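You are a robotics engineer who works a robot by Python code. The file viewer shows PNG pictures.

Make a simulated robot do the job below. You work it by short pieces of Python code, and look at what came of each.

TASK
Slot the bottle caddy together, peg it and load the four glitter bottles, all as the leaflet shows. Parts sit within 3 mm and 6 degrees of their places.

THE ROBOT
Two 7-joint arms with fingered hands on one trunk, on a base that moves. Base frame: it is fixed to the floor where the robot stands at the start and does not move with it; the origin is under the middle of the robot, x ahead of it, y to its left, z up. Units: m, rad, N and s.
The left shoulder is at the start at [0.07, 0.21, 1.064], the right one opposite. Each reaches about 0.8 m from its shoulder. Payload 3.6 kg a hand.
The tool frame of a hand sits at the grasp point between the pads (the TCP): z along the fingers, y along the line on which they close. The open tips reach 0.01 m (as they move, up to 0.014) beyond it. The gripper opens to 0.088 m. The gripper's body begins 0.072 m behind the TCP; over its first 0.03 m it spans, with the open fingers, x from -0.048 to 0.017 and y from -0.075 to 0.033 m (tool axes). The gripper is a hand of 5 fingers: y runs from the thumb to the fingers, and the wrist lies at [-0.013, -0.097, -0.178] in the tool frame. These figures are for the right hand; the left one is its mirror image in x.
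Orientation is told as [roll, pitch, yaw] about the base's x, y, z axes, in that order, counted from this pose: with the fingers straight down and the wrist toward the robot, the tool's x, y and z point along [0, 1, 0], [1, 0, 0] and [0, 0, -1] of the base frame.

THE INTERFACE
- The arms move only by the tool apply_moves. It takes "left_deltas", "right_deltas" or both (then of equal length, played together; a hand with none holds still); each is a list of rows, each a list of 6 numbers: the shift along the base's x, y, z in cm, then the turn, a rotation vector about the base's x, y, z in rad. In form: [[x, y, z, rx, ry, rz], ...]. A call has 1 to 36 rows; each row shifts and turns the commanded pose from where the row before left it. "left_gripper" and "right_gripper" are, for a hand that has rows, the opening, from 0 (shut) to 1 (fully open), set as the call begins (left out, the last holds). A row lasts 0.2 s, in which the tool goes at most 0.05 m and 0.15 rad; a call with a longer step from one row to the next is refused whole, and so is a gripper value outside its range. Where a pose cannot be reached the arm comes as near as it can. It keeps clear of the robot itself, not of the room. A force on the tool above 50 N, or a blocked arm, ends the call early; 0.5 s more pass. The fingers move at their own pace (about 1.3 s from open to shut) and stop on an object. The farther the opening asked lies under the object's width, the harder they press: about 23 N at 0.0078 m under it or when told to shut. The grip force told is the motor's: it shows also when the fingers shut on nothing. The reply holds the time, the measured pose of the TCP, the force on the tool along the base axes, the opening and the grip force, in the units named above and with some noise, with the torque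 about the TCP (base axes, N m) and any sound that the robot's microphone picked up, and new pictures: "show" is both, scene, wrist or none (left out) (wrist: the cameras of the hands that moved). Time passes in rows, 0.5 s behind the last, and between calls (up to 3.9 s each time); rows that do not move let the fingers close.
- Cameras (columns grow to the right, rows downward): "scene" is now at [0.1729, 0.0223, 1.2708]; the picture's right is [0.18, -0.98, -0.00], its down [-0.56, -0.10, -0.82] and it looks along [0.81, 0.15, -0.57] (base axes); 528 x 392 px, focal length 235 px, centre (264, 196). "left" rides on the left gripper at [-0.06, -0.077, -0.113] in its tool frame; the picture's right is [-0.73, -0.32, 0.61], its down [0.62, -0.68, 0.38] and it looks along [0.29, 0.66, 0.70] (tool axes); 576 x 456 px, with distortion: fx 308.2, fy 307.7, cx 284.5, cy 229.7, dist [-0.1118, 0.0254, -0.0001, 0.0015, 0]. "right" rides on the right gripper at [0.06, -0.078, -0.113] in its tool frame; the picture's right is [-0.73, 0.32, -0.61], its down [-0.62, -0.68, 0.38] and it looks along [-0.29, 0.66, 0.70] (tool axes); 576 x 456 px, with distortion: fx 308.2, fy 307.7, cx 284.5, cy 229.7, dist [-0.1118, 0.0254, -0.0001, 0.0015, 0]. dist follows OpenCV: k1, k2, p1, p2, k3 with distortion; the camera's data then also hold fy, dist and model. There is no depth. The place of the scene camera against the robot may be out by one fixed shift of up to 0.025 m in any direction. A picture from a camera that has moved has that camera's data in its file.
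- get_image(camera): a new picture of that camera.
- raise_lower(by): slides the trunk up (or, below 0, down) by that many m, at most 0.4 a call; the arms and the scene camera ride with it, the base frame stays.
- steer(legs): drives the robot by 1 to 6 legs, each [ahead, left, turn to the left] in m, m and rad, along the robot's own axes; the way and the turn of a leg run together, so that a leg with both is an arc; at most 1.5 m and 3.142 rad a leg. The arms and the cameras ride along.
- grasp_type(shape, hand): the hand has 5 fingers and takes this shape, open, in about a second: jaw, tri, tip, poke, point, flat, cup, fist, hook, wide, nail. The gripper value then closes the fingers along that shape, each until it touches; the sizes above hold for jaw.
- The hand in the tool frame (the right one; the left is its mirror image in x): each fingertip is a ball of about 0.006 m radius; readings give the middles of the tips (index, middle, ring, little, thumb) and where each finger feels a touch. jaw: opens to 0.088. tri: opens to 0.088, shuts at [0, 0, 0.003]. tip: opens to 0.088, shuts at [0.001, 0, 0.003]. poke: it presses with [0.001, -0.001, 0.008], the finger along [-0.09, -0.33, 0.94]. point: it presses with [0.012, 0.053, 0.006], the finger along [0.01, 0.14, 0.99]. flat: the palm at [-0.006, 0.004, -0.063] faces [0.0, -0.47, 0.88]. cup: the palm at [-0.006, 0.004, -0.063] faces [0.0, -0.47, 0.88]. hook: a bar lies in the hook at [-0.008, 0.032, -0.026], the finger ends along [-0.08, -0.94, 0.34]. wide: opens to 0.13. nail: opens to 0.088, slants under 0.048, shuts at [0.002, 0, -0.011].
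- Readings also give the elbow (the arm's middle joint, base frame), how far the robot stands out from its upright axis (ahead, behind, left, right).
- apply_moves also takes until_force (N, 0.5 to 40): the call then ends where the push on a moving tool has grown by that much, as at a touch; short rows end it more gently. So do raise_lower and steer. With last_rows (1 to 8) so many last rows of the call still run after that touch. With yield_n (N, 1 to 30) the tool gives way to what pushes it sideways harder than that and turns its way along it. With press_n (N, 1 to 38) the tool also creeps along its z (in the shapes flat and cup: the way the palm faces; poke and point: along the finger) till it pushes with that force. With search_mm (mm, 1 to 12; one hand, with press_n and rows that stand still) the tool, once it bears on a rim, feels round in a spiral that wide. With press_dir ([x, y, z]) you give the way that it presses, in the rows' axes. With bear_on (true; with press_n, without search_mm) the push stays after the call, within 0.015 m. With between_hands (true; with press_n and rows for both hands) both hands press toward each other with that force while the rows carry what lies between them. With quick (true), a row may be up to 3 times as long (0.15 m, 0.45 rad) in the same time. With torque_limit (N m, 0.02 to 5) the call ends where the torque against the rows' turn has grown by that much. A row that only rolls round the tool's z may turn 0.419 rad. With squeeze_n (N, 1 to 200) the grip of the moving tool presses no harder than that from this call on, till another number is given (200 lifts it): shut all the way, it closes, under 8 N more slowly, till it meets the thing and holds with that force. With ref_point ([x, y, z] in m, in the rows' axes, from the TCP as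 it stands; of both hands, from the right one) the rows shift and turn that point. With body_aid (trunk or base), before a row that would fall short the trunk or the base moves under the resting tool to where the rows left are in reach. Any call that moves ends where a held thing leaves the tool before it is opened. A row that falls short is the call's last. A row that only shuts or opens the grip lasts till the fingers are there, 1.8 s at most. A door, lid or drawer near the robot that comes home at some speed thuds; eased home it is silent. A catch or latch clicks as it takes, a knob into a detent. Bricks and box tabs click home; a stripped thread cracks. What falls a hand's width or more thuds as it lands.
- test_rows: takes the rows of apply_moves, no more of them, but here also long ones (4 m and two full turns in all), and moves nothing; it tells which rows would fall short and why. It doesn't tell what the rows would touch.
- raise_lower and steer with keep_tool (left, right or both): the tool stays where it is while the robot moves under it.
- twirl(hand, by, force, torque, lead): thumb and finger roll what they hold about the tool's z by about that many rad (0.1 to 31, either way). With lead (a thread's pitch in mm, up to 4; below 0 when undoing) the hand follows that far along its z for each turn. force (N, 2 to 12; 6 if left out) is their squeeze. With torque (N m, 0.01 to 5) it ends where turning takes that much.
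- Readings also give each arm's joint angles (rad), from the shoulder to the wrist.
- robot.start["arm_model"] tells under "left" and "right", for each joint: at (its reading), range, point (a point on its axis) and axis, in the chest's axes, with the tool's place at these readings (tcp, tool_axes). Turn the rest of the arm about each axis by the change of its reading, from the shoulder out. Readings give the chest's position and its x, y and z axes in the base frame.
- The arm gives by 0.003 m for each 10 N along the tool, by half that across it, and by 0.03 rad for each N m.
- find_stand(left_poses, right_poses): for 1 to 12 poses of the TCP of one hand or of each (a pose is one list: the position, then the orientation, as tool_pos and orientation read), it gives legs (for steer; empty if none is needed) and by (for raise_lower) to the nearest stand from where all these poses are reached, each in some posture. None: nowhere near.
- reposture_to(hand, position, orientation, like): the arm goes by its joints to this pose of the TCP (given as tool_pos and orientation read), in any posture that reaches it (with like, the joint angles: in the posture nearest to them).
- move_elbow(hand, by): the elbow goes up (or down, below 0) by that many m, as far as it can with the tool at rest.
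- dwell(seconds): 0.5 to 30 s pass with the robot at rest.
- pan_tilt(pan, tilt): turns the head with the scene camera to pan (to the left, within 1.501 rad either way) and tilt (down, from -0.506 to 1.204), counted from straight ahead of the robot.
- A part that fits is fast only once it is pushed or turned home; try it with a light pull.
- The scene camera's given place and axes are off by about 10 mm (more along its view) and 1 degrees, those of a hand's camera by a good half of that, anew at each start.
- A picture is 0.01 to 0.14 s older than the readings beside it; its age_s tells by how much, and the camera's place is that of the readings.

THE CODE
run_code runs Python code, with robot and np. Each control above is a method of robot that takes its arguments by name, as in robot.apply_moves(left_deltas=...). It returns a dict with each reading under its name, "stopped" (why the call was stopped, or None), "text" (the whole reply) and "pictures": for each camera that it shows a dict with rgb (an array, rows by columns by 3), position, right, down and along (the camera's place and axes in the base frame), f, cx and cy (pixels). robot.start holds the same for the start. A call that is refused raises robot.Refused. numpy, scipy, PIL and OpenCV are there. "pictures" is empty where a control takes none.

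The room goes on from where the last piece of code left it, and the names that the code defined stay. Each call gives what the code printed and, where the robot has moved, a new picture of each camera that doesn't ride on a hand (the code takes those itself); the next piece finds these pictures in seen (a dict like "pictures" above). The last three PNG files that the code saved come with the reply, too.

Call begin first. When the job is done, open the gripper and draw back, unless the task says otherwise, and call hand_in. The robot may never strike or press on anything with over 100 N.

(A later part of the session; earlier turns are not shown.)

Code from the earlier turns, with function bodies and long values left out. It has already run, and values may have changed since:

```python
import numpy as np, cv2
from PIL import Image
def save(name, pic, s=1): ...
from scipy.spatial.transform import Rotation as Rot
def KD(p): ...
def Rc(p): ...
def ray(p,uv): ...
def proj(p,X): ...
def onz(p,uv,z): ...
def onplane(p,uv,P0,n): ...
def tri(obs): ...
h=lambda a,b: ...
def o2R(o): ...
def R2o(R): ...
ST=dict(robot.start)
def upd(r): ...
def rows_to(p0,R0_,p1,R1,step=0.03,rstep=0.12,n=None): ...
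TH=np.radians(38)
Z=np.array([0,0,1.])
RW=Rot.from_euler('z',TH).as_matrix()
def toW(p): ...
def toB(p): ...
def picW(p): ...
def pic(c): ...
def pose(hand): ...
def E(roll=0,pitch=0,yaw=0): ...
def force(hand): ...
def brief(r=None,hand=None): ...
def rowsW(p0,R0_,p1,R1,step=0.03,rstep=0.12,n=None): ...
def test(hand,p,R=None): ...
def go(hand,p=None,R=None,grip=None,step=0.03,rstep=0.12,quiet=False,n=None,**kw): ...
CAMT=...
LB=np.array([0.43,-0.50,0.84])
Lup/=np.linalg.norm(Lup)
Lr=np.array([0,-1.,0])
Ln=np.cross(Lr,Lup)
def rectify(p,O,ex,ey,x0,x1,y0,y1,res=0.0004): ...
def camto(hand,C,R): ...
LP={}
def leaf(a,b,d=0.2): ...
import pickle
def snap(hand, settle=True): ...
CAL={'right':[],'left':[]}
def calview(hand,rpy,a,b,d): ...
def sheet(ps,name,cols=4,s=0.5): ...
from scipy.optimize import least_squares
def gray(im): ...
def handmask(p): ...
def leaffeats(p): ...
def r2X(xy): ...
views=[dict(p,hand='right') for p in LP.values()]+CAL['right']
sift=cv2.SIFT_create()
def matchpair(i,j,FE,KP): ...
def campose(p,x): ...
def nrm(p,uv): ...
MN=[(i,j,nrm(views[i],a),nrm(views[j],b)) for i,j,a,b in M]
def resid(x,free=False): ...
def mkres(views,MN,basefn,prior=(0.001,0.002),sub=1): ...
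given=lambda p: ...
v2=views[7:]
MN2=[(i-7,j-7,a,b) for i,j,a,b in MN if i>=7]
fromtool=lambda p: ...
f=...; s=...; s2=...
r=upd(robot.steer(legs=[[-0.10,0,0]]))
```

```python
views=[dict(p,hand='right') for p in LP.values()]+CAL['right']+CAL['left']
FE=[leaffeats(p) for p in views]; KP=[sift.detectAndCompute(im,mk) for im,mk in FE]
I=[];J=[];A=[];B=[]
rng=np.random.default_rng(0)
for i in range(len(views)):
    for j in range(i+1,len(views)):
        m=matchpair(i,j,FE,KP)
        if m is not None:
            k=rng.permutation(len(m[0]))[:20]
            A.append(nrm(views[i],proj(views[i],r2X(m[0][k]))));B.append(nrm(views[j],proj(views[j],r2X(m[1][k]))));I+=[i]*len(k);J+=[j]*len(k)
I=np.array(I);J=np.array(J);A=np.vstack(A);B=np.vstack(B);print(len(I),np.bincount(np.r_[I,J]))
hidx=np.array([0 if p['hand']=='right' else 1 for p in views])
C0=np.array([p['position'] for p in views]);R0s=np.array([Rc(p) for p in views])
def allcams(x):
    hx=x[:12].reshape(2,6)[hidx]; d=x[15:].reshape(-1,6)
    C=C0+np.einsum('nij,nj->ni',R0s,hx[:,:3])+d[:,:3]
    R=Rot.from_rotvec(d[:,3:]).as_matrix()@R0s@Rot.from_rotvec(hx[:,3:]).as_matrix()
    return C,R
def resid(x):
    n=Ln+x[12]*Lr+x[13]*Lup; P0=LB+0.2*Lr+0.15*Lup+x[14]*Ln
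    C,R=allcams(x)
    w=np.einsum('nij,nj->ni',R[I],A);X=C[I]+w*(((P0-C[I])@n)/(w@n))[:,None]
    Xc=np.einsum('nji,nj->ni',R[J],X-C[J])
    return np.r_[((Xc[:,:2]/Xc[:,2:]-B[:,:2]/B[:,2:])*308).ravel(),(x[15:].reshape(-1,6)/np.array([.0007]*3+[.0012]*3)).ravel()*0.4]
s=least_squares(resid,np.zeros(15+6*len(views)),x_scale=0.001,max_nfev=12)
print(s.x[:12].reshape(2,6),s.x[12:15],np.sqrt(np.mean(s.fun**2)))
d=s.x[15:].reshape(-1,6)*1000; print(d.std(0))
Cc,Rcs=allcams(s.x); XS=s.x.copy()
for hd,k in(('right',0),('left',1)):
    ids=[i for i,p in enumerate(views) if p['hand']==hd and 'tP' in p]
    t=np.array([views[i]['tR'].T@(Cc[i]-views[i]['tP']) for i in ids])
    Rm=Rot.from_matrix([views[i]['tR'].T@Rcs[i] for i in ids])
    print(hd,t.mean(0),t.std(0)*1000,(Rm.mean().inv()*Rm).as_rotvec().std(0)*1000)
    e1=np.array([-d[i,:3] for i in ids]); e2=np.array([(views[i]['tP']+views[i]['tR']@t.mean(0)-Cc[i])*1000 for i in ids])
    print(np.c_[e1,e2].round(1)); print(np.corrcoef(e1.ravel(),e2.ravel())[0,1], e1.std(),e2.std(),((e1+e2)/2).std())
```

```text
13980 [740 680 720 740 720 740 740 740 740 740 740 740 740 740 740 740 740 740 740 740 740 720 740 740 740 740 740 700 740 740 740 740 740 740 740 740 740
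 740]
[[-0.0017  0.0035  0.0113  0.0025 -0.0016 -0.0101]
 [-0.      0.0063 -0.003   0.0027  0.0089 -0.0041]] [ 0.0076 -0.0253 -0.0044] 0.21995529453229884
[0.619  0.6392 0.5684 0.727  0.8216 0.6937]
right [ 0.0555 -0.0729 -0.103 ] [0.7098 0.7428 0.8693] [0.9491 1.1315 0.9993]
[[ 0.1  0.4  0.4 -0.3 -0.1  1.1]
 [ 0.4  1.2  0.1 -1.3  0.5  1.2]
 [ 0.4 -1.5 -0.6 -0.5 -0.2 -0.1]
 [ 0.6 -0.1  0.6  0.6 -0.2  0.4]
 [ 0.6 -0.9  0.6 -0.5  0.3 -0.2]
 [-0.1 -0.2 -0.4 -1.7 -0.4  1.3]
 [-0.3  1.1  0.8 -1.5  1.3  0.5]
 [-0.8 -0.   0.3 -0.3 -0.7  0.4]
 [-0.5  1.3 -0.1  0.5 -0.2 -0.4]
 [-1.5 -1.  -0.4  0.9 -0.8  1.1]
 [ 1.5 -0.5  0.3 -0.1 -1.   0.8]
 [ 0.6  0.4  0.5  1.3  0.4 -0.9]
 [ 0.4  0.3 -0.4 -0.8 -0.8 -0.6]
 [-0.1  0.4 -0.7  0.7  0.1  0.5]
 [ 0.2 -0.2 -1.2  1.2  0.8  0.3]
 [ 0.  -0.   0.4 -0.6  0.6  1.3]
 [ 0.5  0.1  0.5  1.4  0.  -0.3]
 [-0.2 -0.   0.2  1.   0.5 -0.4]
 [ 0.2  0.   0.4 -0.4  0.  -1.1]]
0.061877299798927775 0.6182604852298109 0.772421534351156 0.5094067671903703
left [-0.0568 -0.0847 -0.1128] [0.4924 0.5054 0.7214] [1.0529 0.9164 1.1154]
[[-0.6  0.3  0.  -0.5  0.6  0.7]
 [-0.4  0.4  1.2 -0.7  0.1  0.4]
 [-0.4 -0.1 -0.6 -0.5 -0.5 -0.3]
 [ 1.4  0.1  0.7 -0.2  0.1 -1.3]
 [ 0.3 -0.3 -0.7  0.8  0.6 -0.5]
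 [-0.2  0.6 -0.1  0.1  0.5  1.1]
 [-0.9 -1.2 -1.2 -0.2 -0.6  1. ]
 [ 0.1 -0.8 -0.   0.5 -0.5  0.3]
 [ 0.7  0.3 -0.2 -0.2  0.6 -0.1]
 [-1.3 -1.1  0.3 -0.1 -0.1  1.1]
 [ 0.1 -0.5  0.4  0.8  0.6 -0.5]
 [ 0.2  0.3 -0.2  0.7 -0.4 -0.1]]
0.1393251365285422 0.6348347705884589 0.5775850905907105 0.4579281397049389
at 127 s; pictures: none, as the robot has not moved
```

```python
HE={};CORR={}
for hd,k in(('right',0),('left',1)):
    ids=[i for i,p in enumerate(views) if p['hand']==hd and 'tP' in p]
    t=np.array([views[i]['tR'].T@(Cc[i]-views[i]['tP']) for i in ids]).mean(0)
    Rm=Rot.from_matrix([views[i]['tR'].T@Rcs[i] for i in ids]).mean().as_matrix()
    HE[hd]=(t,Rm); CORR[hd]=(XS[6*k:6*k+3],Rot.from_rotvec(XS[6*k+3:6*k+6]).as_matrix())
print(HE)
pickle.dump((HE,CORR,TH),open('cal.pkl','wb'))
def setcam(p,C,R):
    p['position']=np.array(C);p['right'],p['down'],p['along']=R[:,0].copy(),R[:,1].copy(),R[:,2].copy();return p
def snap(hand,settle=True):
    if settle: upd(robot.dwell(seconds=0.5))
    p=pic(hand); p['hand']=hand
    R=Rc(p); C1=p['position']+R@CORR[hand][0]; R1=R@CORR[hand][1]
    P,Rt=pose(hand); C2=P+Rt@HE[hand][0]; R2=Rt@HE[hand][1]
    C=(C1+C2)/2; Rm=Rot.from_matrix([R1,R2]).mean().as_matrix()
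    setcam(p,C,Rm); p['tR']=Rm@HE[hand][1].T; p['tP']=C-p['tR']@HE[hand][0]; p['dis']=C1-C2
    p['tips']=np.array(ST[hand+'_fingertips']); p['rP'],p['rR']=P,Rt
    return p
def camto(hand,C,R): return np.array(C)-R@HE[hand][0]
go('left',[0.30,-0.35,1.15],E(0,-15,0))
for i in range(4):
    r=upd(robot.apply_moves(left_deltas=[[0,0,0,0,0,0]])); p=snap('left');print(pose('left')[0],p['tP'],p['dis'],pose('right')[0])
upd(robot.raise_lower(by=0.08))
r=upd(robot.steer(legs=[[0.0,0.30,0],[0.08,0,0]]));brief(r);print(toW([*ST['robot x, y, heading'][:2],0]),ST['robot x, y, heading'])
```

```text
{'right': (array([ 0.0555, -0.0729, -0.103 ]), array([[-0.7202, -0.6314, -0.2874],
       [ 0.3303, -0.6764,  0.6583],
       [-0.6101,  0.3792,  0.6957]])), 'left': (array([-0.0568, -0.0847, -0.1128]), array([[-0.7313,  0.6213,  0.2813],
       [-0.3262, -0.6809,  0.6557],
       [ 0.599 ,  0.3878,  0.7006]]))}
left p [ 0.2995 -0.3482  1.1507] rpy [ -0.4 -15.1  -0.2] F [-0.6 -0.8 -0.9] T [ 0.03 -0.01  0.  ] gap 0.0 gf 22.9
[ 0.2989 -0.349   1.151 ] [ 0.2997 -0.3492  1.1514] [ 0.0013 -0.0004  0.0005] [ 0.2984 -0.8488  1.1025]
[ 0.2989 -0.349   1.151 ] [ 0.2996 -0.3492  1.1514] [ 0.0013 -0.0004  0.0005] [ 0.2983 -0.8487  1.1026]
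[ 0.2989 -0.349   1.151 ] [ 0.2997 -0.3492  1.1514] [ 0.0013 -0.0004  0.0005] [ 0.2983 -0.8487  1.1025]
[ 0.2989 -0.349   1.151 ] [ 0.2996 -0.3492  1.1514] [ 0.0013 -0.0004  0.0005] [ 0.2983 -0.8487  1.1025]
left p [ 0.3778 -0.0482  1.231 ] rpy [ -0.3 -15.1  -0.2] F [ 0.5 -0.9 -0.4] T [0.   0.   0.01] gap 0.0 gf 23.0
right p [ 0.3759 -0.5489  1.1814] rpy [  0.2 -20.2  -0.4] F [ 0.7 -0.2  0.1] T [ 0.    0.   -0.01] gap 0.0001 gf 23.0
[-0.1038 -0.1965  0.    ] [0.0392, -0.2187, 0.669]
at 139 s; pictures: scene
```

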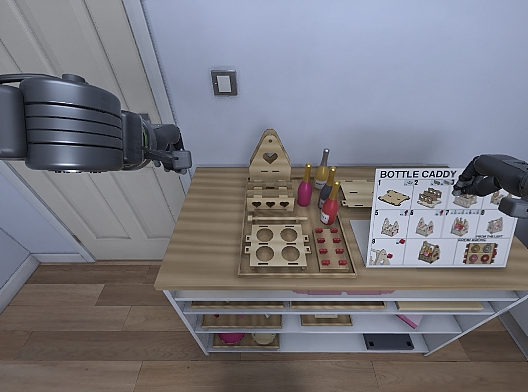

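```python
SV={}
def look(hand,T,d,rpy,off=(-0.25,0.05),minz=None,name=None,**kw):
    R=E(*rpy); s=1 if hand=='right' else -1
    dirc=R@HE[hand][1]@np.array([off[0]*s,off[1],1]);dirc/=np.linalg.norm(dirc)
    P=camto(hand,np.array(T)-d*dirc,R)
    t=test(hand,P,R)
    if not t.startswith('every') or (minz and P[2]<minz):
        print('skip',P,t[:250]);return None
    go(hand,P,R,quiet=True);p=snap(hand);print(name,'tcp',p['tP'],'cam',p['position'])
    if name:SV[name]=p
    return p
go('right',[0.40,-0.45,1.15],E(0,0,0),quiet=True)
p=look('right',[0.49,-0.30,0.86],0.27,(0,12,0),name='r1',minz=0.95);save('a.png',p,2)
p=look('left',[0.49,-0.22,0.86],0.27,(0,12,0),name='l1',minz=0.95);save('b.png',p,2)
```

```text
r1 tcp [ 0.4491 -0.3181  0.9978] cam [ 0.3983 -0.2628  1.1133]
left p [ 0.4536 -0.1856  1.005 ] rpy [-2.  10.  -1.3] F [-0.6  0.4  0.6] T [-0.   -0.02 -0.03] gap 0.0 gf 0.0
STOPPED: stopped in row 11 (left hand): the force on the tool passed its limit at 60 N (the readings are from after the stop) (hand on the other arm); the commanded pose is now the measured one
l1 tcp [ 0.4526 -0.1844  1.005 ] cam [ 0.3877 -0.237   1.1322]
at 147 s; hardest force stop 60 N; pictures: scene, a.png, b.png
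```

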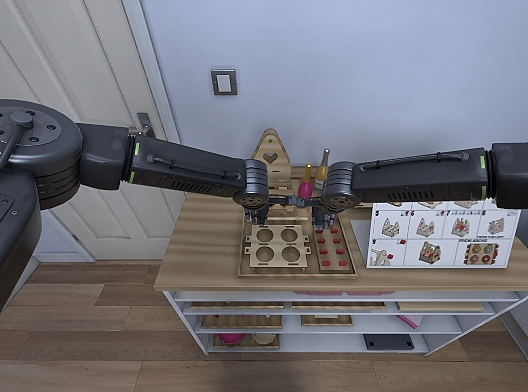

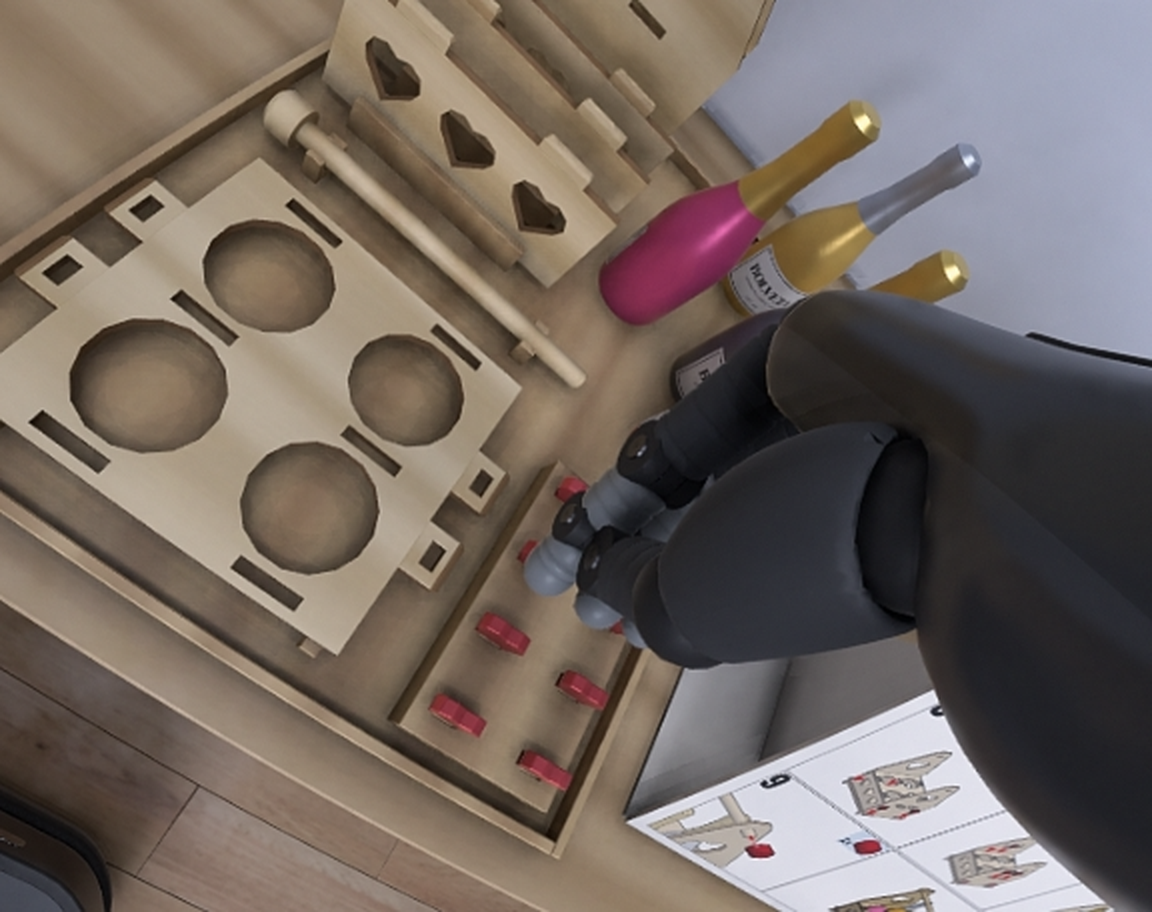

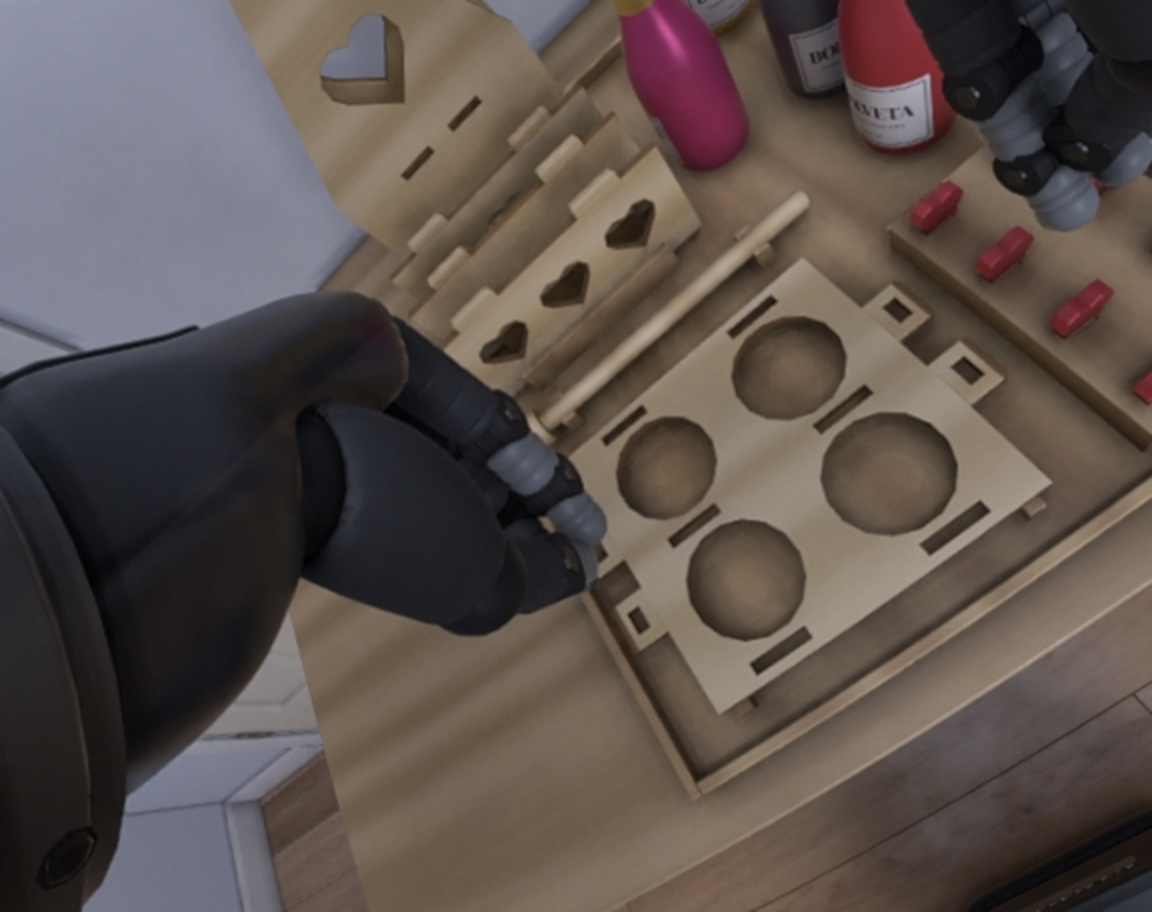

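```python
go('left',pose('left')[0]+[0,0.06,0.0],step=0.015)
go('left',[0.42,0.0,1.08],E(0,0,0))
HS=np.array([[-0.014,0.03,-0.01,0.032],[0,-0.03,-0.01,0.022],[-0.014,0.0,-0.06,0.05],[-0.015,-0.045,-0.11,0.05],[-0.013,-0.097,-0.178,0.062],[0.06,-0.08,-0.12,0.035],[0.03,-0.09,-0.145,0.035]])
def spheres(hand,P,R,elb=None):
    h=HS.copy()
    if hand=='left':h[:,0]*=-1
    c=P+h[:,:3]@R.T; out=np.c_[c,h[:,3]]
    if elb is not None:
        w=c[4]; out=np.vstack([out]+[np.r_[w+(elb-w)*t,0.06] for t in(0.25,0.5,0.75,1)])
    return out
def hh(hand,P,R,Po=None,Ro=None):
    o='left' if hand=='right' else 'right'
    if Po is None:Po,Ro=pose(o)
    a=spheres(hand,P,R,toW(ST[hand+'_elbow'])+0.5*(P-pose(hand)[0]));b=spheres(o,Po,Ro,toW(ST[o+'_elbow']))
    return (np.linalg.norm(a[:,None,:3]-b[None,:,:3],axis=2)-a[:,None,3]-b[None,:,3]).min()
def pathclear(hand,p0,R0_,p1,R1):
    rv=Rot.from_matrix(R1@R0_.T).as_rotvec()
    return [hh(hand,p0+(np.array(p1)-p0)*t,Rot.from_rotvec(rv*t).as_matrix()@R0_) for t in np.linspace(0,1,15)]
def go(hand,p=None,R=None,grip=None,step=0.03,rstep=0.12,quiet=False,n=None,margin=0.02,**kw):
    p0,R0_=pose(hand)
    if p is None:p=p0
    if R is None:R=R0_
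    c=pathclear(hand,p0,R0_,p,R)
    if min(c)<margin and min(c)<c[0]-0.001: raise Exception('hands too near: %.3f'%min(c))
    rows=rowsW(p0,R0_,p,R,step,rstep,n)
    for i in range(0,len(rows),36):
        a={hand+'_deltas':rows[i:i+36]}
        if grip is not None:a[hand+'_gripper']=float(grip)
        r=upd(robot.apply_moves(**a,**kw))
        if r['stopped']:break
    if not quiet or r['stopped']: brief(r,hand)
    if r['stopped'] and 'until_force' not in kw and 'press_n' not in kw: raise Exception('stopped')
    return r
print(hh('left',np.array([0.4526,-0.1844,1.005]),E(0,12,0)),hh('left',*pose('left')))
r1,l1=SV['r1'],SV['l1']
for n,a,b in [('FR',(335,655),(1051,483)),('BR',(521,387),(803,258)),('slotFR_a',(232,567),(931,555)),('tabR1',(433,591),(1005,378)),('trayFR',(557,857),None)]:
    if b: print(n,tri([(r1,h(*a)),(l1,h(*b))]))
p=snap('right');print(p['tP'],r1['tP']); print(np.abs(p['rgb'].astype(float)-r1['rgb']).mean())
```

```text
left p [ 0.453  -0.1249  1.0032] rpy [-1.7  9.8 -0.9] F [ 0.3  0.2 -0.1] T [ 0.02 -0.02  0.01] gap 0.0007 gf 0.1
left p [ 0.4201 -0.0001  1.0812] rpy [ 0.2 -0.2 -0.1] F [-0.5 -1.   0.3] T [-0.02  0.   -0.02] gap 0.0007 gf 0.0
-0.044489452565858914 0.15662785851904767
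FR (array([ 0.4195, -0.3135,  0.8496]), [0.3, 0.4])
BR (array([ 0.571 , -0.3108,  0.8565]), [0.4, 0.4])
slotFR_a (array([ 0.4246, -0.2609,  0.8462]), [1.0, 0.9])
tabR1 (array([ 0.4689, -0.3382,  0.8302]), [0.3, 0.4])
[ 0.4505 -0.3263  0.9929] [ 0.4491 -0.3181  0.9978]
13.882139883853151
at 151 s; pictures: scene
```

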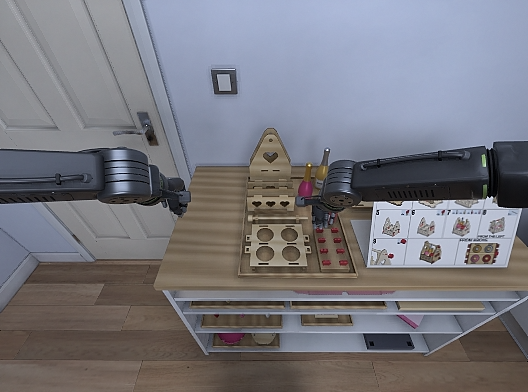

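```python
go('left',[0.40,0.10,1.10],E(0,0,0),quiet=True)
p=look('right',[0.49,-0.33,0.86],0.24,(20,10,10),off=(-0.3,-0.1),name='r2',minz=0.95)
if p: save('a.png',p,2)
go('right',[0.42,-0.36,1.14],E(0,0,0),quiet=True)
p=look('right',[0.72,-0.30,0.90],0.30,(0,0,10),off=(-0.35,0.0),name='r3',minz=1.06)
if p: save('b.png',p,2)
go('right',[0.40,-0.52,1.18],E(0,0,0),quiet=True)
p=look('left',[0.52,-0.23,0.86],0.26,(-15,10,-30),off=(-0.35,0.0),name='l2',minz=0.95)
if p: save('c.png',p,2)
```

```text
skip [ 0.4469 -0.4199  0.937 ] every row is in reach
right fingertips at the last pose, as now bent (base frame): [[0.606, -0.053, 0.938], [0.617, -0.061, 0.932], [0.627, -0.07, 0.929], [0.64, -0.078, 0.934], [0.617, -0.052, 0.938]]
skip [ 0.6484 -0.3588  1.0545] every row is in reach
right fingertips at the last pose, as now bent (base frame): [[0.728, 0.12, 1.054], [0.741, 0.112, 1.054], [0.751, 0.104, 1.056], [0.762, 0.097, 1.066], [0.739, 0.121, 1.058]]
l2 tcp [ 0.5342 -0.1457  0.9612] cam [ 0.4676 -0.1368  1.0976]
at 161 s; pictures: scene, c.png
```

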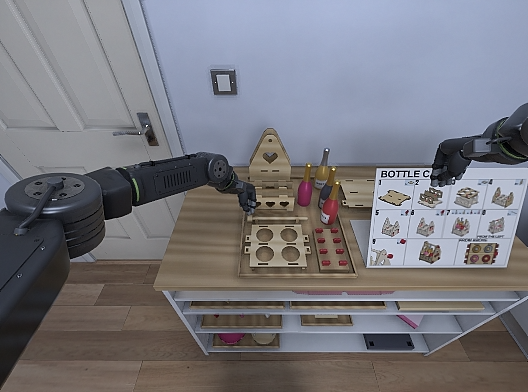

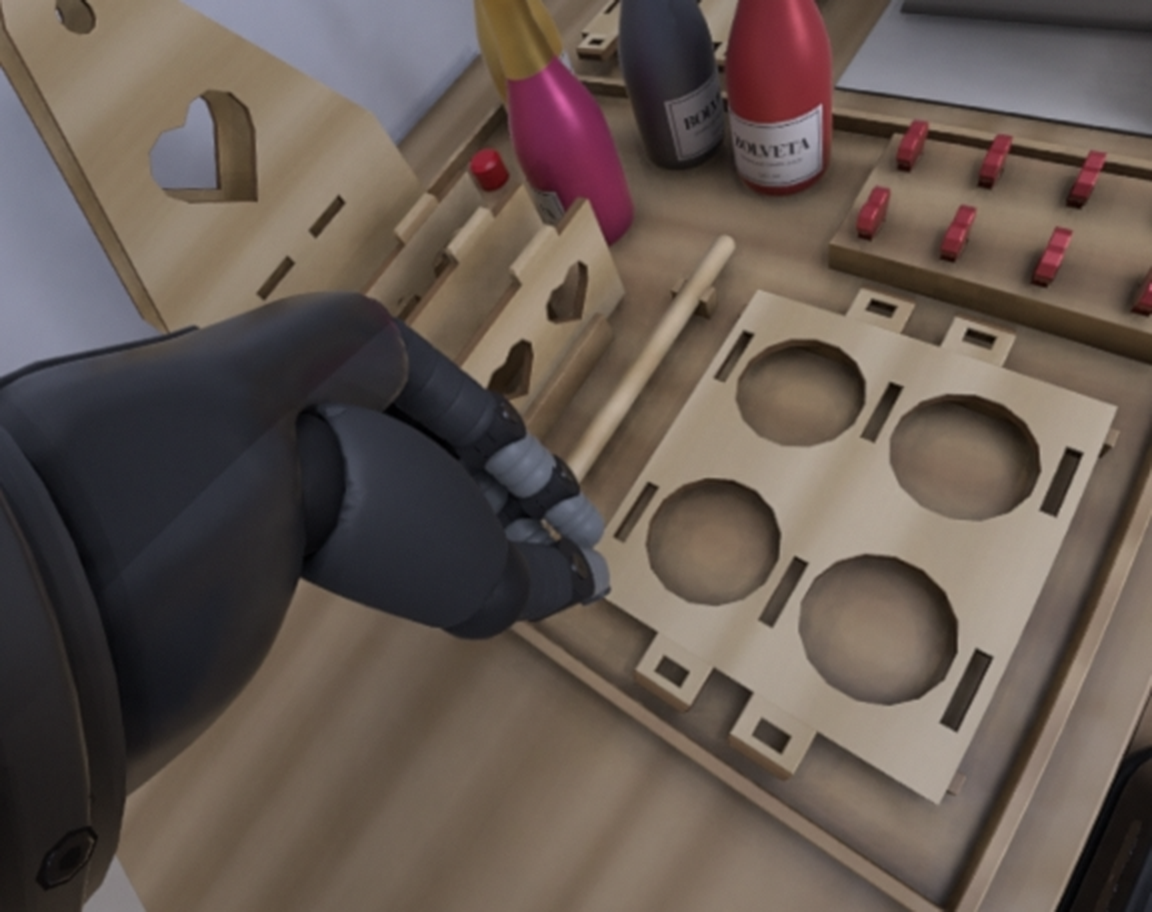

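```python
l2=SV['l2']
# note: 2x picture coords -> pixel centre convention
h=lambda a,b:((a+0.5)/2-0.5,(b+0.5)/2-0.5)
for n,a,b,c in [('FR',(335,655),(1051,483),(1117,408)),('BR',(521,387),(803,258),(757,290)),('FL',None,(721,712),(939,802)),('rodend',(577,380),(801,201),(726,243)),('blockBL',(558,462),(889,229),(831,244)),('wallTR',(613,226),(655,146),(585,198)),('sideslot',(660,37),(478,96),(341,196))]:
    print(n,tri([(q,h(*u)) for q,u in((r1,a),(l1,b),(l2,c)) if u]))
EX=np.array([1.,0,0]);EY=np.array([0,1.,0])
from PIL import ImageDraw
def gridimg(im,x0,x1,y0,y1,res,stepg=0.01,lab=1):
    I=Image.fromarray(im);d=ImageDraw.Draw(I,'RGBA')
    for x in np.arange(np.ceil(x0/stepg)*stepg,x1,stepg):
        u=(x-x0)/res; d.line([(u,0),(u,I.height)],fill=(0,255,255,50)); d.text((u+2,2),'%d'%round(x*1000*lab),fill=(255,255,0,255))
    for y in np.arange(np.ceil(y0/stepg)*stepg,y1,stepg):
        v=(y1-y)/res; d.line([(0,v),(I.width,v)],fill=(0,255,255,50)); d.text((2,v+1),'%d'%round(y*1000),fill=(255,255,0,255))
    return I
def topview(p,z,X0,X1,Y0,Y1,res=0.00025,g=0.01):
    # picture: right = -Y, up = +X ; labels are Y and X in mm
    return gridimg(rectify(p,np.array([0,0,z]),-EY,EX,-Y1,-Y0,X0,X1,res),-Y1,-Y0,X0,X1,res,g,-1)
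topview(l2,0.859,0.40,0.62,-0.36,-0.11).save('a.png')
topview(r1,0.859,0.40,0.62,-0.36,-0.11).save('b.png')
```

```text
FR (array([ 0.4204, -0.3151,  0.8424]), [0.7, 0.7, 0.3])
BR (array([ 0.5809, -0.3139,  0.8421]), [0.7, 0.8, 0.2])
FL (array([ 0.4192, -0.1467,  0.8409]), [0.0, 0.1])
rodend (array([ 0.6119, -0.3376,  0.8403]), [0.2, 0.2, 0.3])
blockBL (array([ 0.5601, -0.3528,  0.8432]), [0.3, 0.2, 0.1])
wallTR (array([ 0.6526, -0.2923,  0.9033]), [1.5, 0.9, 0.9])
sideslot (array([ 0.7792, -0.2422,  0.923 ]), [1.8, 1.3, 0.5])
at 161 s; pictures: a.png, b.png
```

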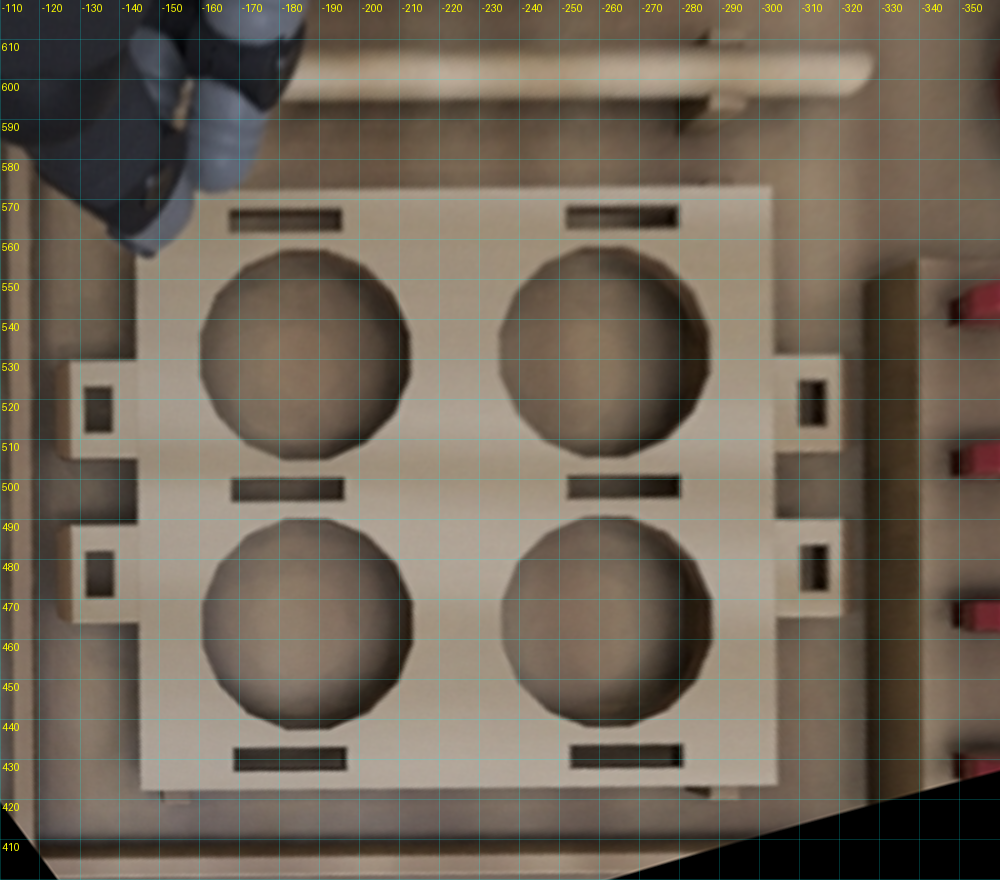

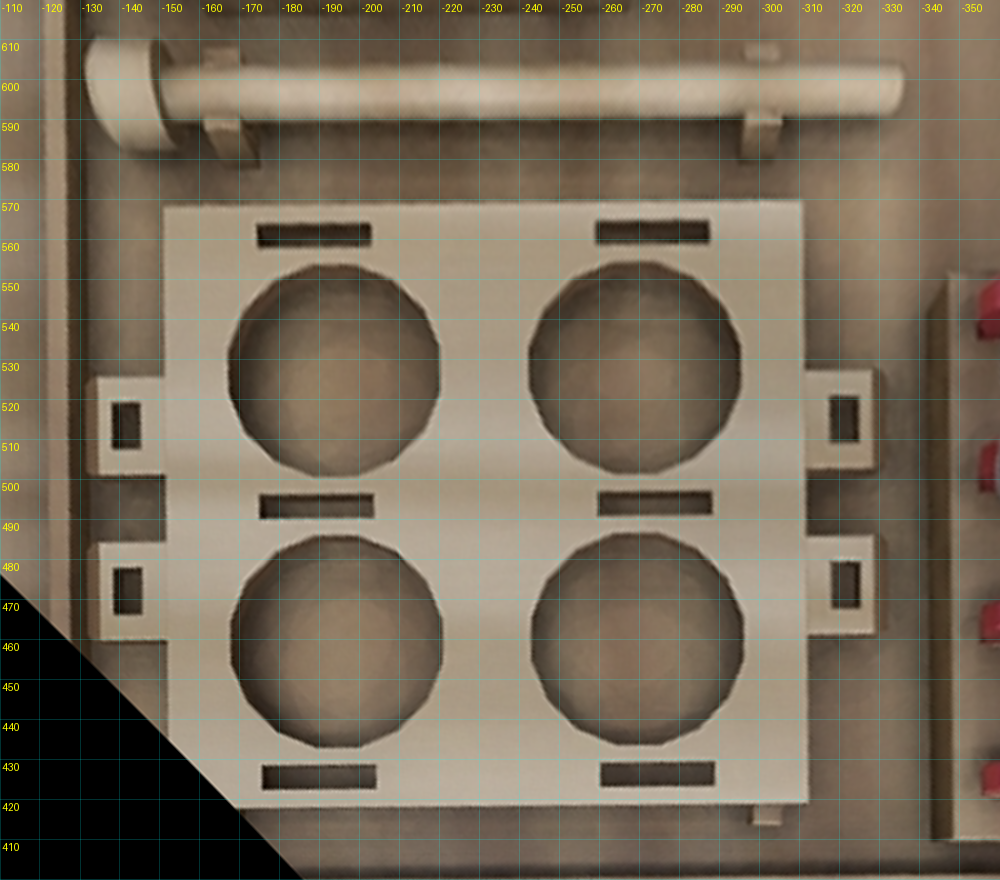

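```python
a=topview(l2,0.842,0.40,0.63,-0.36,-0.11);b=topview(r1,0.842,0.40,0.63,-0.36,-0.11)
Image.blend(a,b,0.5).save('a.png')
def frontview(p,X,Y0,Y1,Z0,Z1,res=0.00025,g=0.01):
    return gridimg(rectify(p,np.array([X,0,0]),-EY,Z,-Y1,-Y0,Z0,Z1,res),-Y1,-Y0,Z0,Z1,res,g,-1)
def sideview(p,Y,X0,X1,Z0,Z1,res=0.00025,g=0.01):
    return gridimg(rectify(p,np.array([0,Y,0]),EX,Z,X0,X1,Z0,Z1,res),X0,X1,Z0,Z1,res,g,1)
go('left',[0.50,-0.15,1.05],E(0,-10,0),quiet=True)
p=look('left',[0.72,-0.22,0.94],0.30,(0,-15,0),off=(-0.3,-0.15),name='l3',minz=0.98)
if p: save('b.png',p,2)
go('left',[0.55,-0.02,1.08],E(0,-10,-20),quiet=True)
p=look('left',[0.73,-0.20,0.92],0.30,(-10,-10,-45),off=(-0.3,-0.15),name='l4',minz=0.95)
if p: save('c.png',p,2)
```

```text
l3 tcp [ 0.5914 -0.1564  1.0317] cam [ 0.481  -0.2137  1.1193]
skip [ 0.7057 -0.0544  1.0082] left hand would fall short: row 3, 4 (row 3: the arm is stretched; short by 0.027 m and 0.07 rad; no clear posture reaches the last pose from here; it does with the base 0.2 m ahead and 0.0 to the left; with body_aid the robot looks for a place from
at 167 s; pictures: scene, a.png, b.png
```

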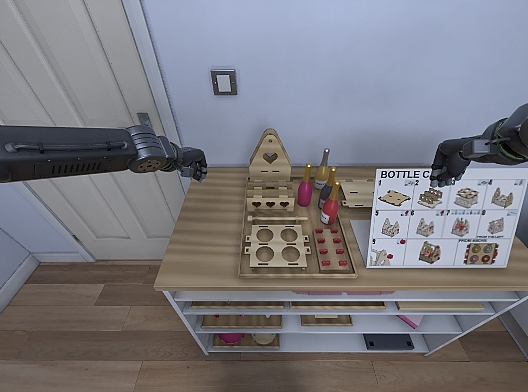

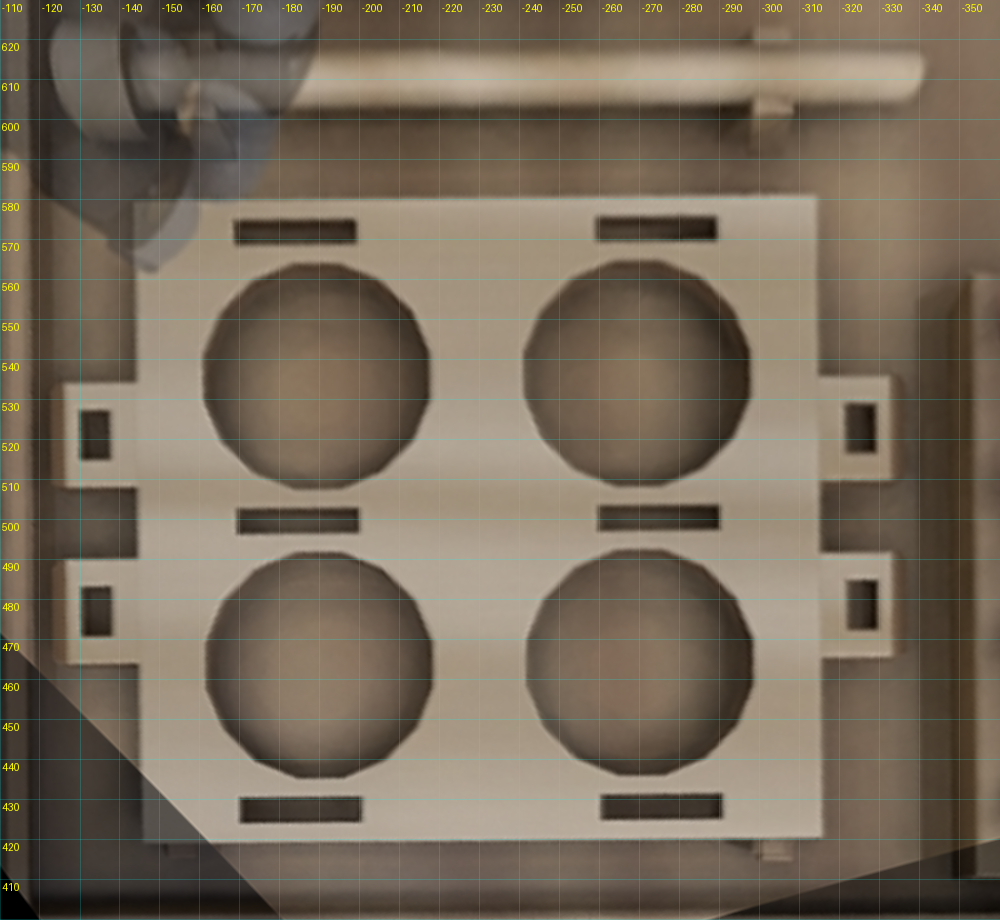

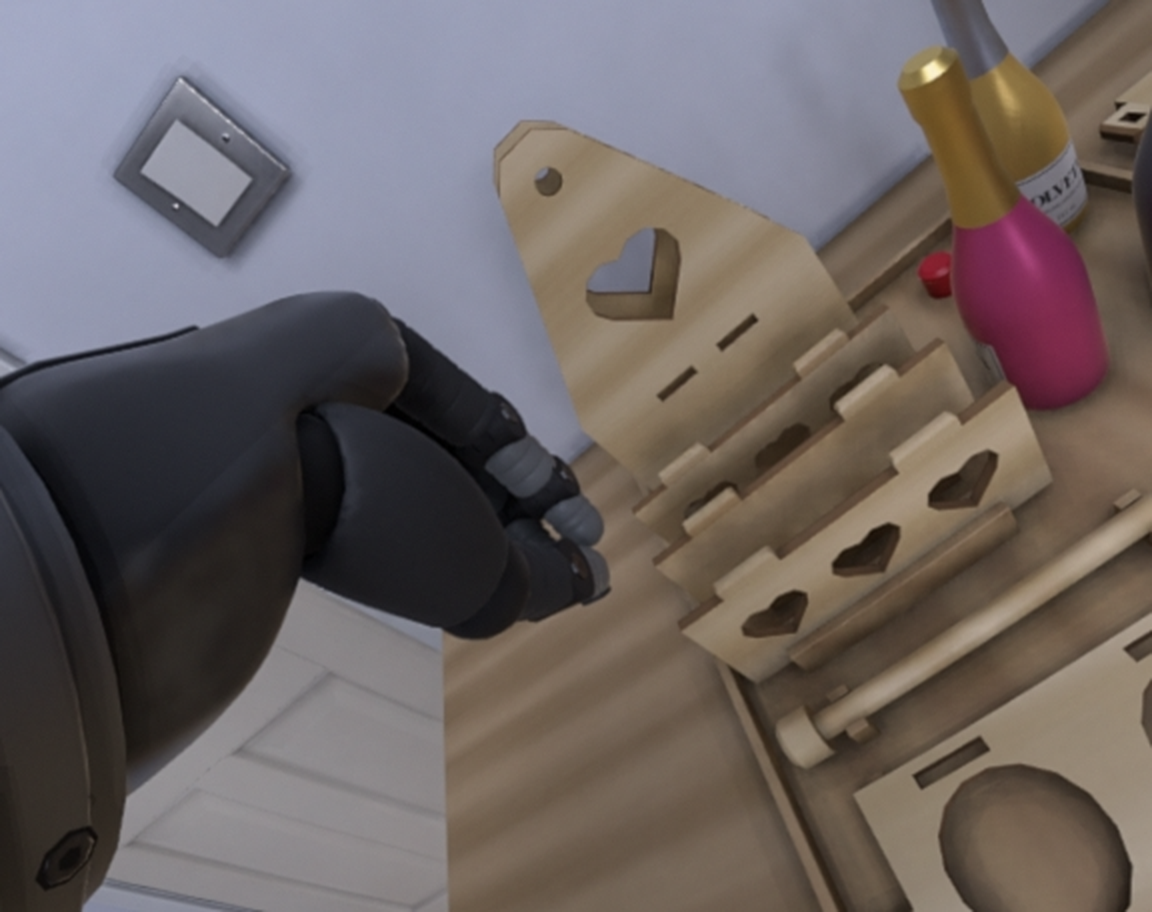

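```python
go('left',[0.45,0.05,1.15],E(0,-10,0),quiet=True)
r=upd(robot.pan_tilt(pan=0.0,tilt=1.2));S3=pic('scene');save('a.png',S3,2)
r=upd(robot.pan_tilt(pan=0.9,tilt=0.7));S4=pic('scene');save('b.png',S4,2)
r=upd(robot.pan_tilt(pan=0.0,tilt=0.8))
print(S3['position'])
print(robot.find_stand(left_poses=[list(toB([0.80,-0.22,1.03]))+list(R2o(RW@E(0,0,0)))]))
```

```text
[ 0.0207 -0.1996  1.4376]
{'stopped': None, 'text': 'legs: [[0.15, -0.15, 0.0], [0.0, 0.0, -0.524]]\nby: -0.1', 'legs': [[0.15, -0.15, 0.0], [0.0, 0.0, -0.524]], 'by': -0.1, 'pictures': {}}
at 173 s; pictures: scene, a.png, b.png
```

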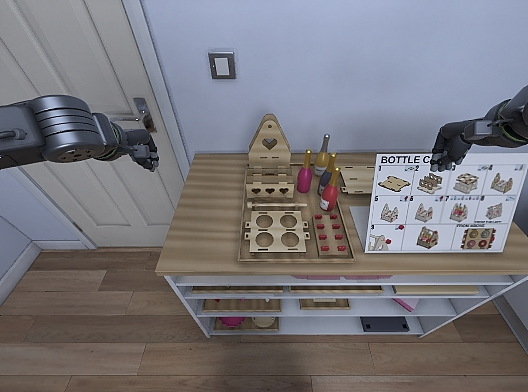

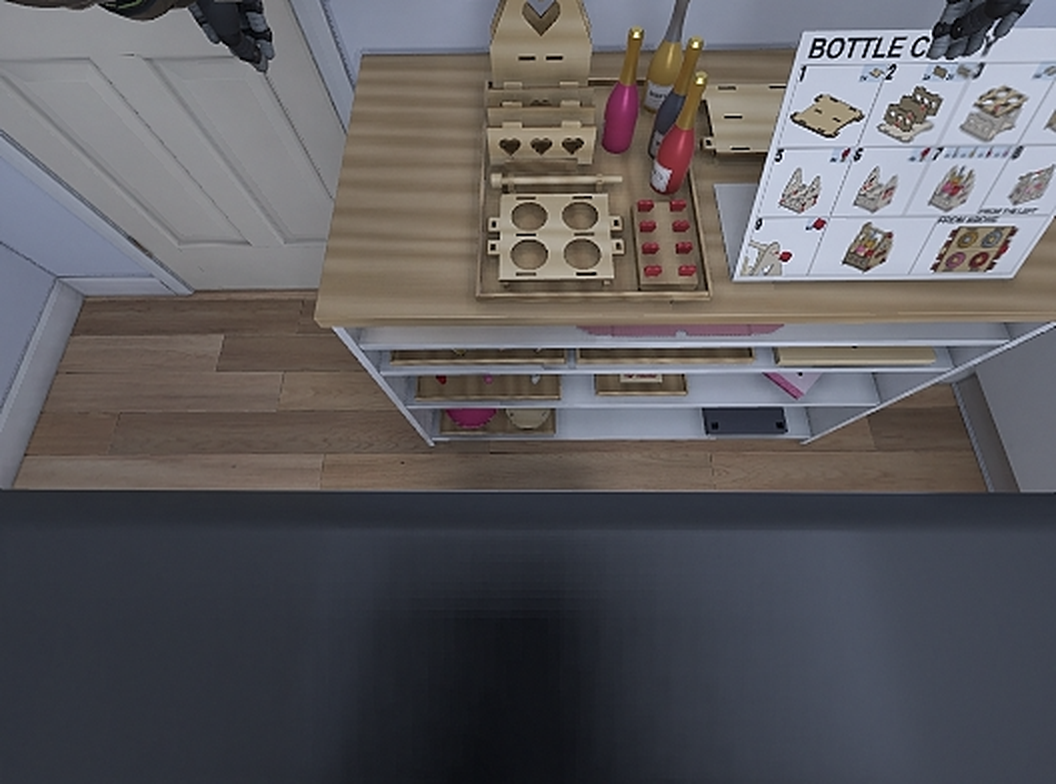

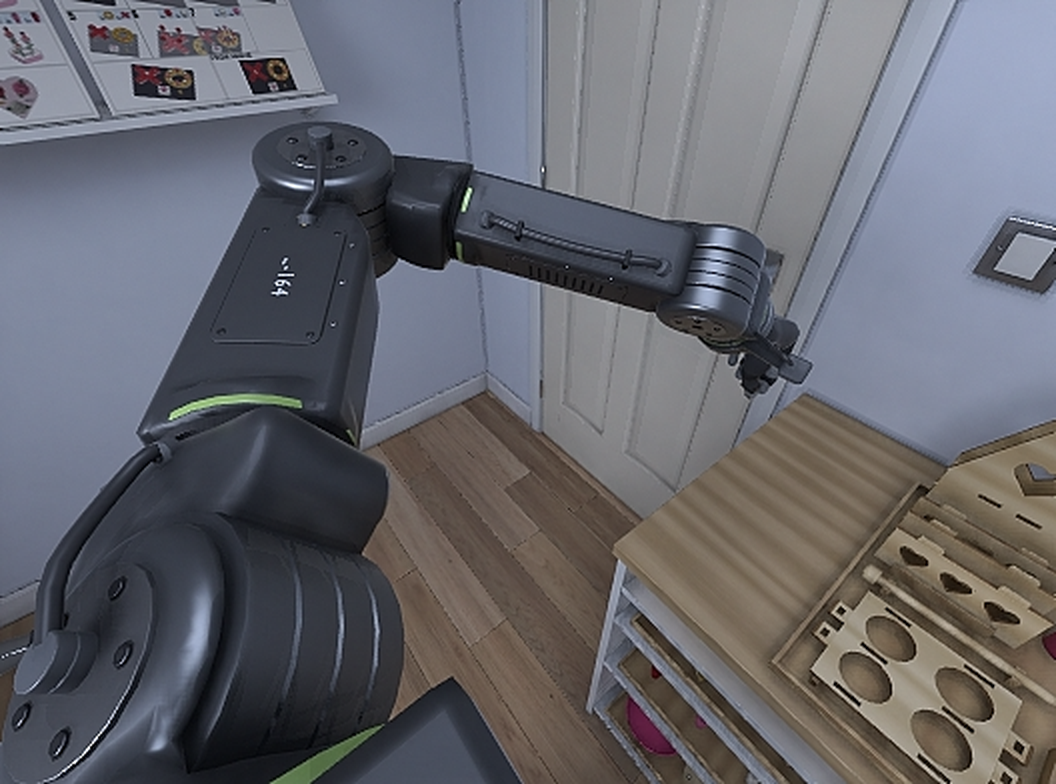

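```python
for zz in (0.15,0.25,0.35):
    print(zz,onz(r1,np.array([h(0,790),h(80,850),h(112,905)]),zz).round(3).tolist(),onz(l1,np.array([h(965,905),h(1150,812)]),zz).round(3).tolist(),onz(l2,np.array([h(1062,905),h(1150,745)]),zz).round(3).tolist())
for n,uv in dict(fl=(315,320),bl=(361,55),f=(1056,320)).items(): print(n,onz(S3,h(*uv),0.822))
for n,uv in dict(unit=(432,443),unit2=(806,443),wallL=(82,296),wallL2=(15,487),wall=(200,294),cabR=(955,385),cabR2=(992,490)).items(): print(n,onz(S3,h(*uv),0.0))
print(onz(l1,np.array([h(366,905),h(293,620),h(697,797),h(1150,650),h(630,912)]),0.822))
print(onz(r1,np.array([h(557,857),h(628,818)]),0.822))
```

```text
0.15 [[0.139, -0.21, 0.15], [0.123, -0.324, 0.15], [0.089, -0.394, 0.15]] [[0.137, -0.078, 0.15], [0.135, -0.319, 0.15]] [[0.131, -0.147, 0.15], [0.116, -0.366, 0.15]]
0.25 [[0.166, -0.215, 0.25], [0.152, -0.318, 0.25], [0.121, -0.381, 0.25]] [[0.163, -0.094, 0.25], [0.161, -0.311, 0.25]] [[0.166, -0.146, 0.25], [0.153, -0.342, 0.25]]
0.35 [[0.193, -0.221, 0.35], [0.181, -0.312, 0.35], [0.153, -0.367, 0.35]] [[0.188, -0.11, 0.35], [0.187, -0.302, 0.35]] [[0.202, -0.145, 0.35], [0.19, -0.318, 0.35]]
fl [0.3734 0.12   0.822 ]
bl [0.9599 0.1278 0.822 ]
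f [ 0.3756 -0.9862  0.822 ]
unit [0.4038 0.1053 0.    ]
unit2 [ 0.4062 -1.0723  0.    ]
wallL [0.94   1.3931 0.    ]
wallL2 [0.2634 1.3643 0.    ]
wall [0.9492 0.9748 0.    ]
cabR [ 0.6043 -1.6053  0.    ]
cabR2 [ 0.2605 -1.6061  0.    ]
[[ 0.4302  0.1296  0.822 ]
 [ 0.6435  0.129   0.822 ]
 [ 0.3939 -0.1083  0.822 ]
 [ 0.3515 -0.3024  0.822 ]
 [ 0.3633 -0.0474  0.822 ]]
[[ 0.3973 -0.469   0.822 ]
 [ 0.4315 -0.5007  0.822 ]]
at 173 s; pictures: none, as the robot has not moved
```

```python
def basepose():
    x,y,hd=ST['robot x, y, heading']; p=toW([x,y,0]); return np.array([p[0],p[1],hd-TH])
def drive(X=None,Y=None,H=0.0,**kw):
    b=basepose(); X=b[0] if X is None else X; Y=b[1] if Y is None else Y
    d=Rot.from_euler('z',-b[2]).apply([X-b[0],Y-b[1],0]); legs=[[float(d[0]),float(d[1]),0.]]
    if abs(H-b[2])>0.012: legs.append([0,0,float(H-b[2])])
    r=upd(robot.steer(legs=legs,**kw)); print('base',basepose(),r['stopped']); return r
def trunk(zc):
    d=zc-ST['chest position'][2]
    r=upd(robot.raise_lower(by=float(d))); print('chest z',ST['chest position'][2],r['stopped']); return r
go('right',[0.33,-0.50,1.20],E(0,-10,0),quiet=True)
drive(0.04,-0.15); brief()
trunk(1.20)
p=look('left',[0.73,-0.20,0.92],0.30,(-10,-10,-45),off=(-0.3,-0.15),name='l4',minz=0.95)
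if p: save('a.png',p,2)
p=look('left',[0.73,-0.20,0.90],0.30,(-25,-15,-60),off=(-0.3,-0.15),name='l5',minz=0.90)
if p: save('b.png',p,2)
```

```text
base [ 0.039  -0.1547  0.0008] None
left p [0.5958 0.0945 1.15  ] rpy [-0.3 -9.7 -0.2] F [-0.9  0.  -0.2] T [-0.01 -0.   -0.03] gap 0.0007 gf 0.1
right p [ 0.471  -0.4538  1.2   ] rpy [ -0.2 -10.5  -0.2] F [-0.4  0.4  1.1] T [ 0.   -0.01  0.  ] gap 0.0001 gf 22.7
chest z 1.2007 None
l4 tcp [ 0.704  -0.056   1.0056] cam [ 0.6042 -0.0088  1.1103]
skip [ 0.7655 -0.0401  0.9524] left hand would fall short: row 2, 3 (row 2: the arm is stretched; short by 0.016 m and 0.07 rad; no clear posture reaches the last pose from here; it does with the base 0.2 m ahead and 0.0 to the left; with body_aid the robot looks for a place from
at 181 s; pictures: scene, a.png
```

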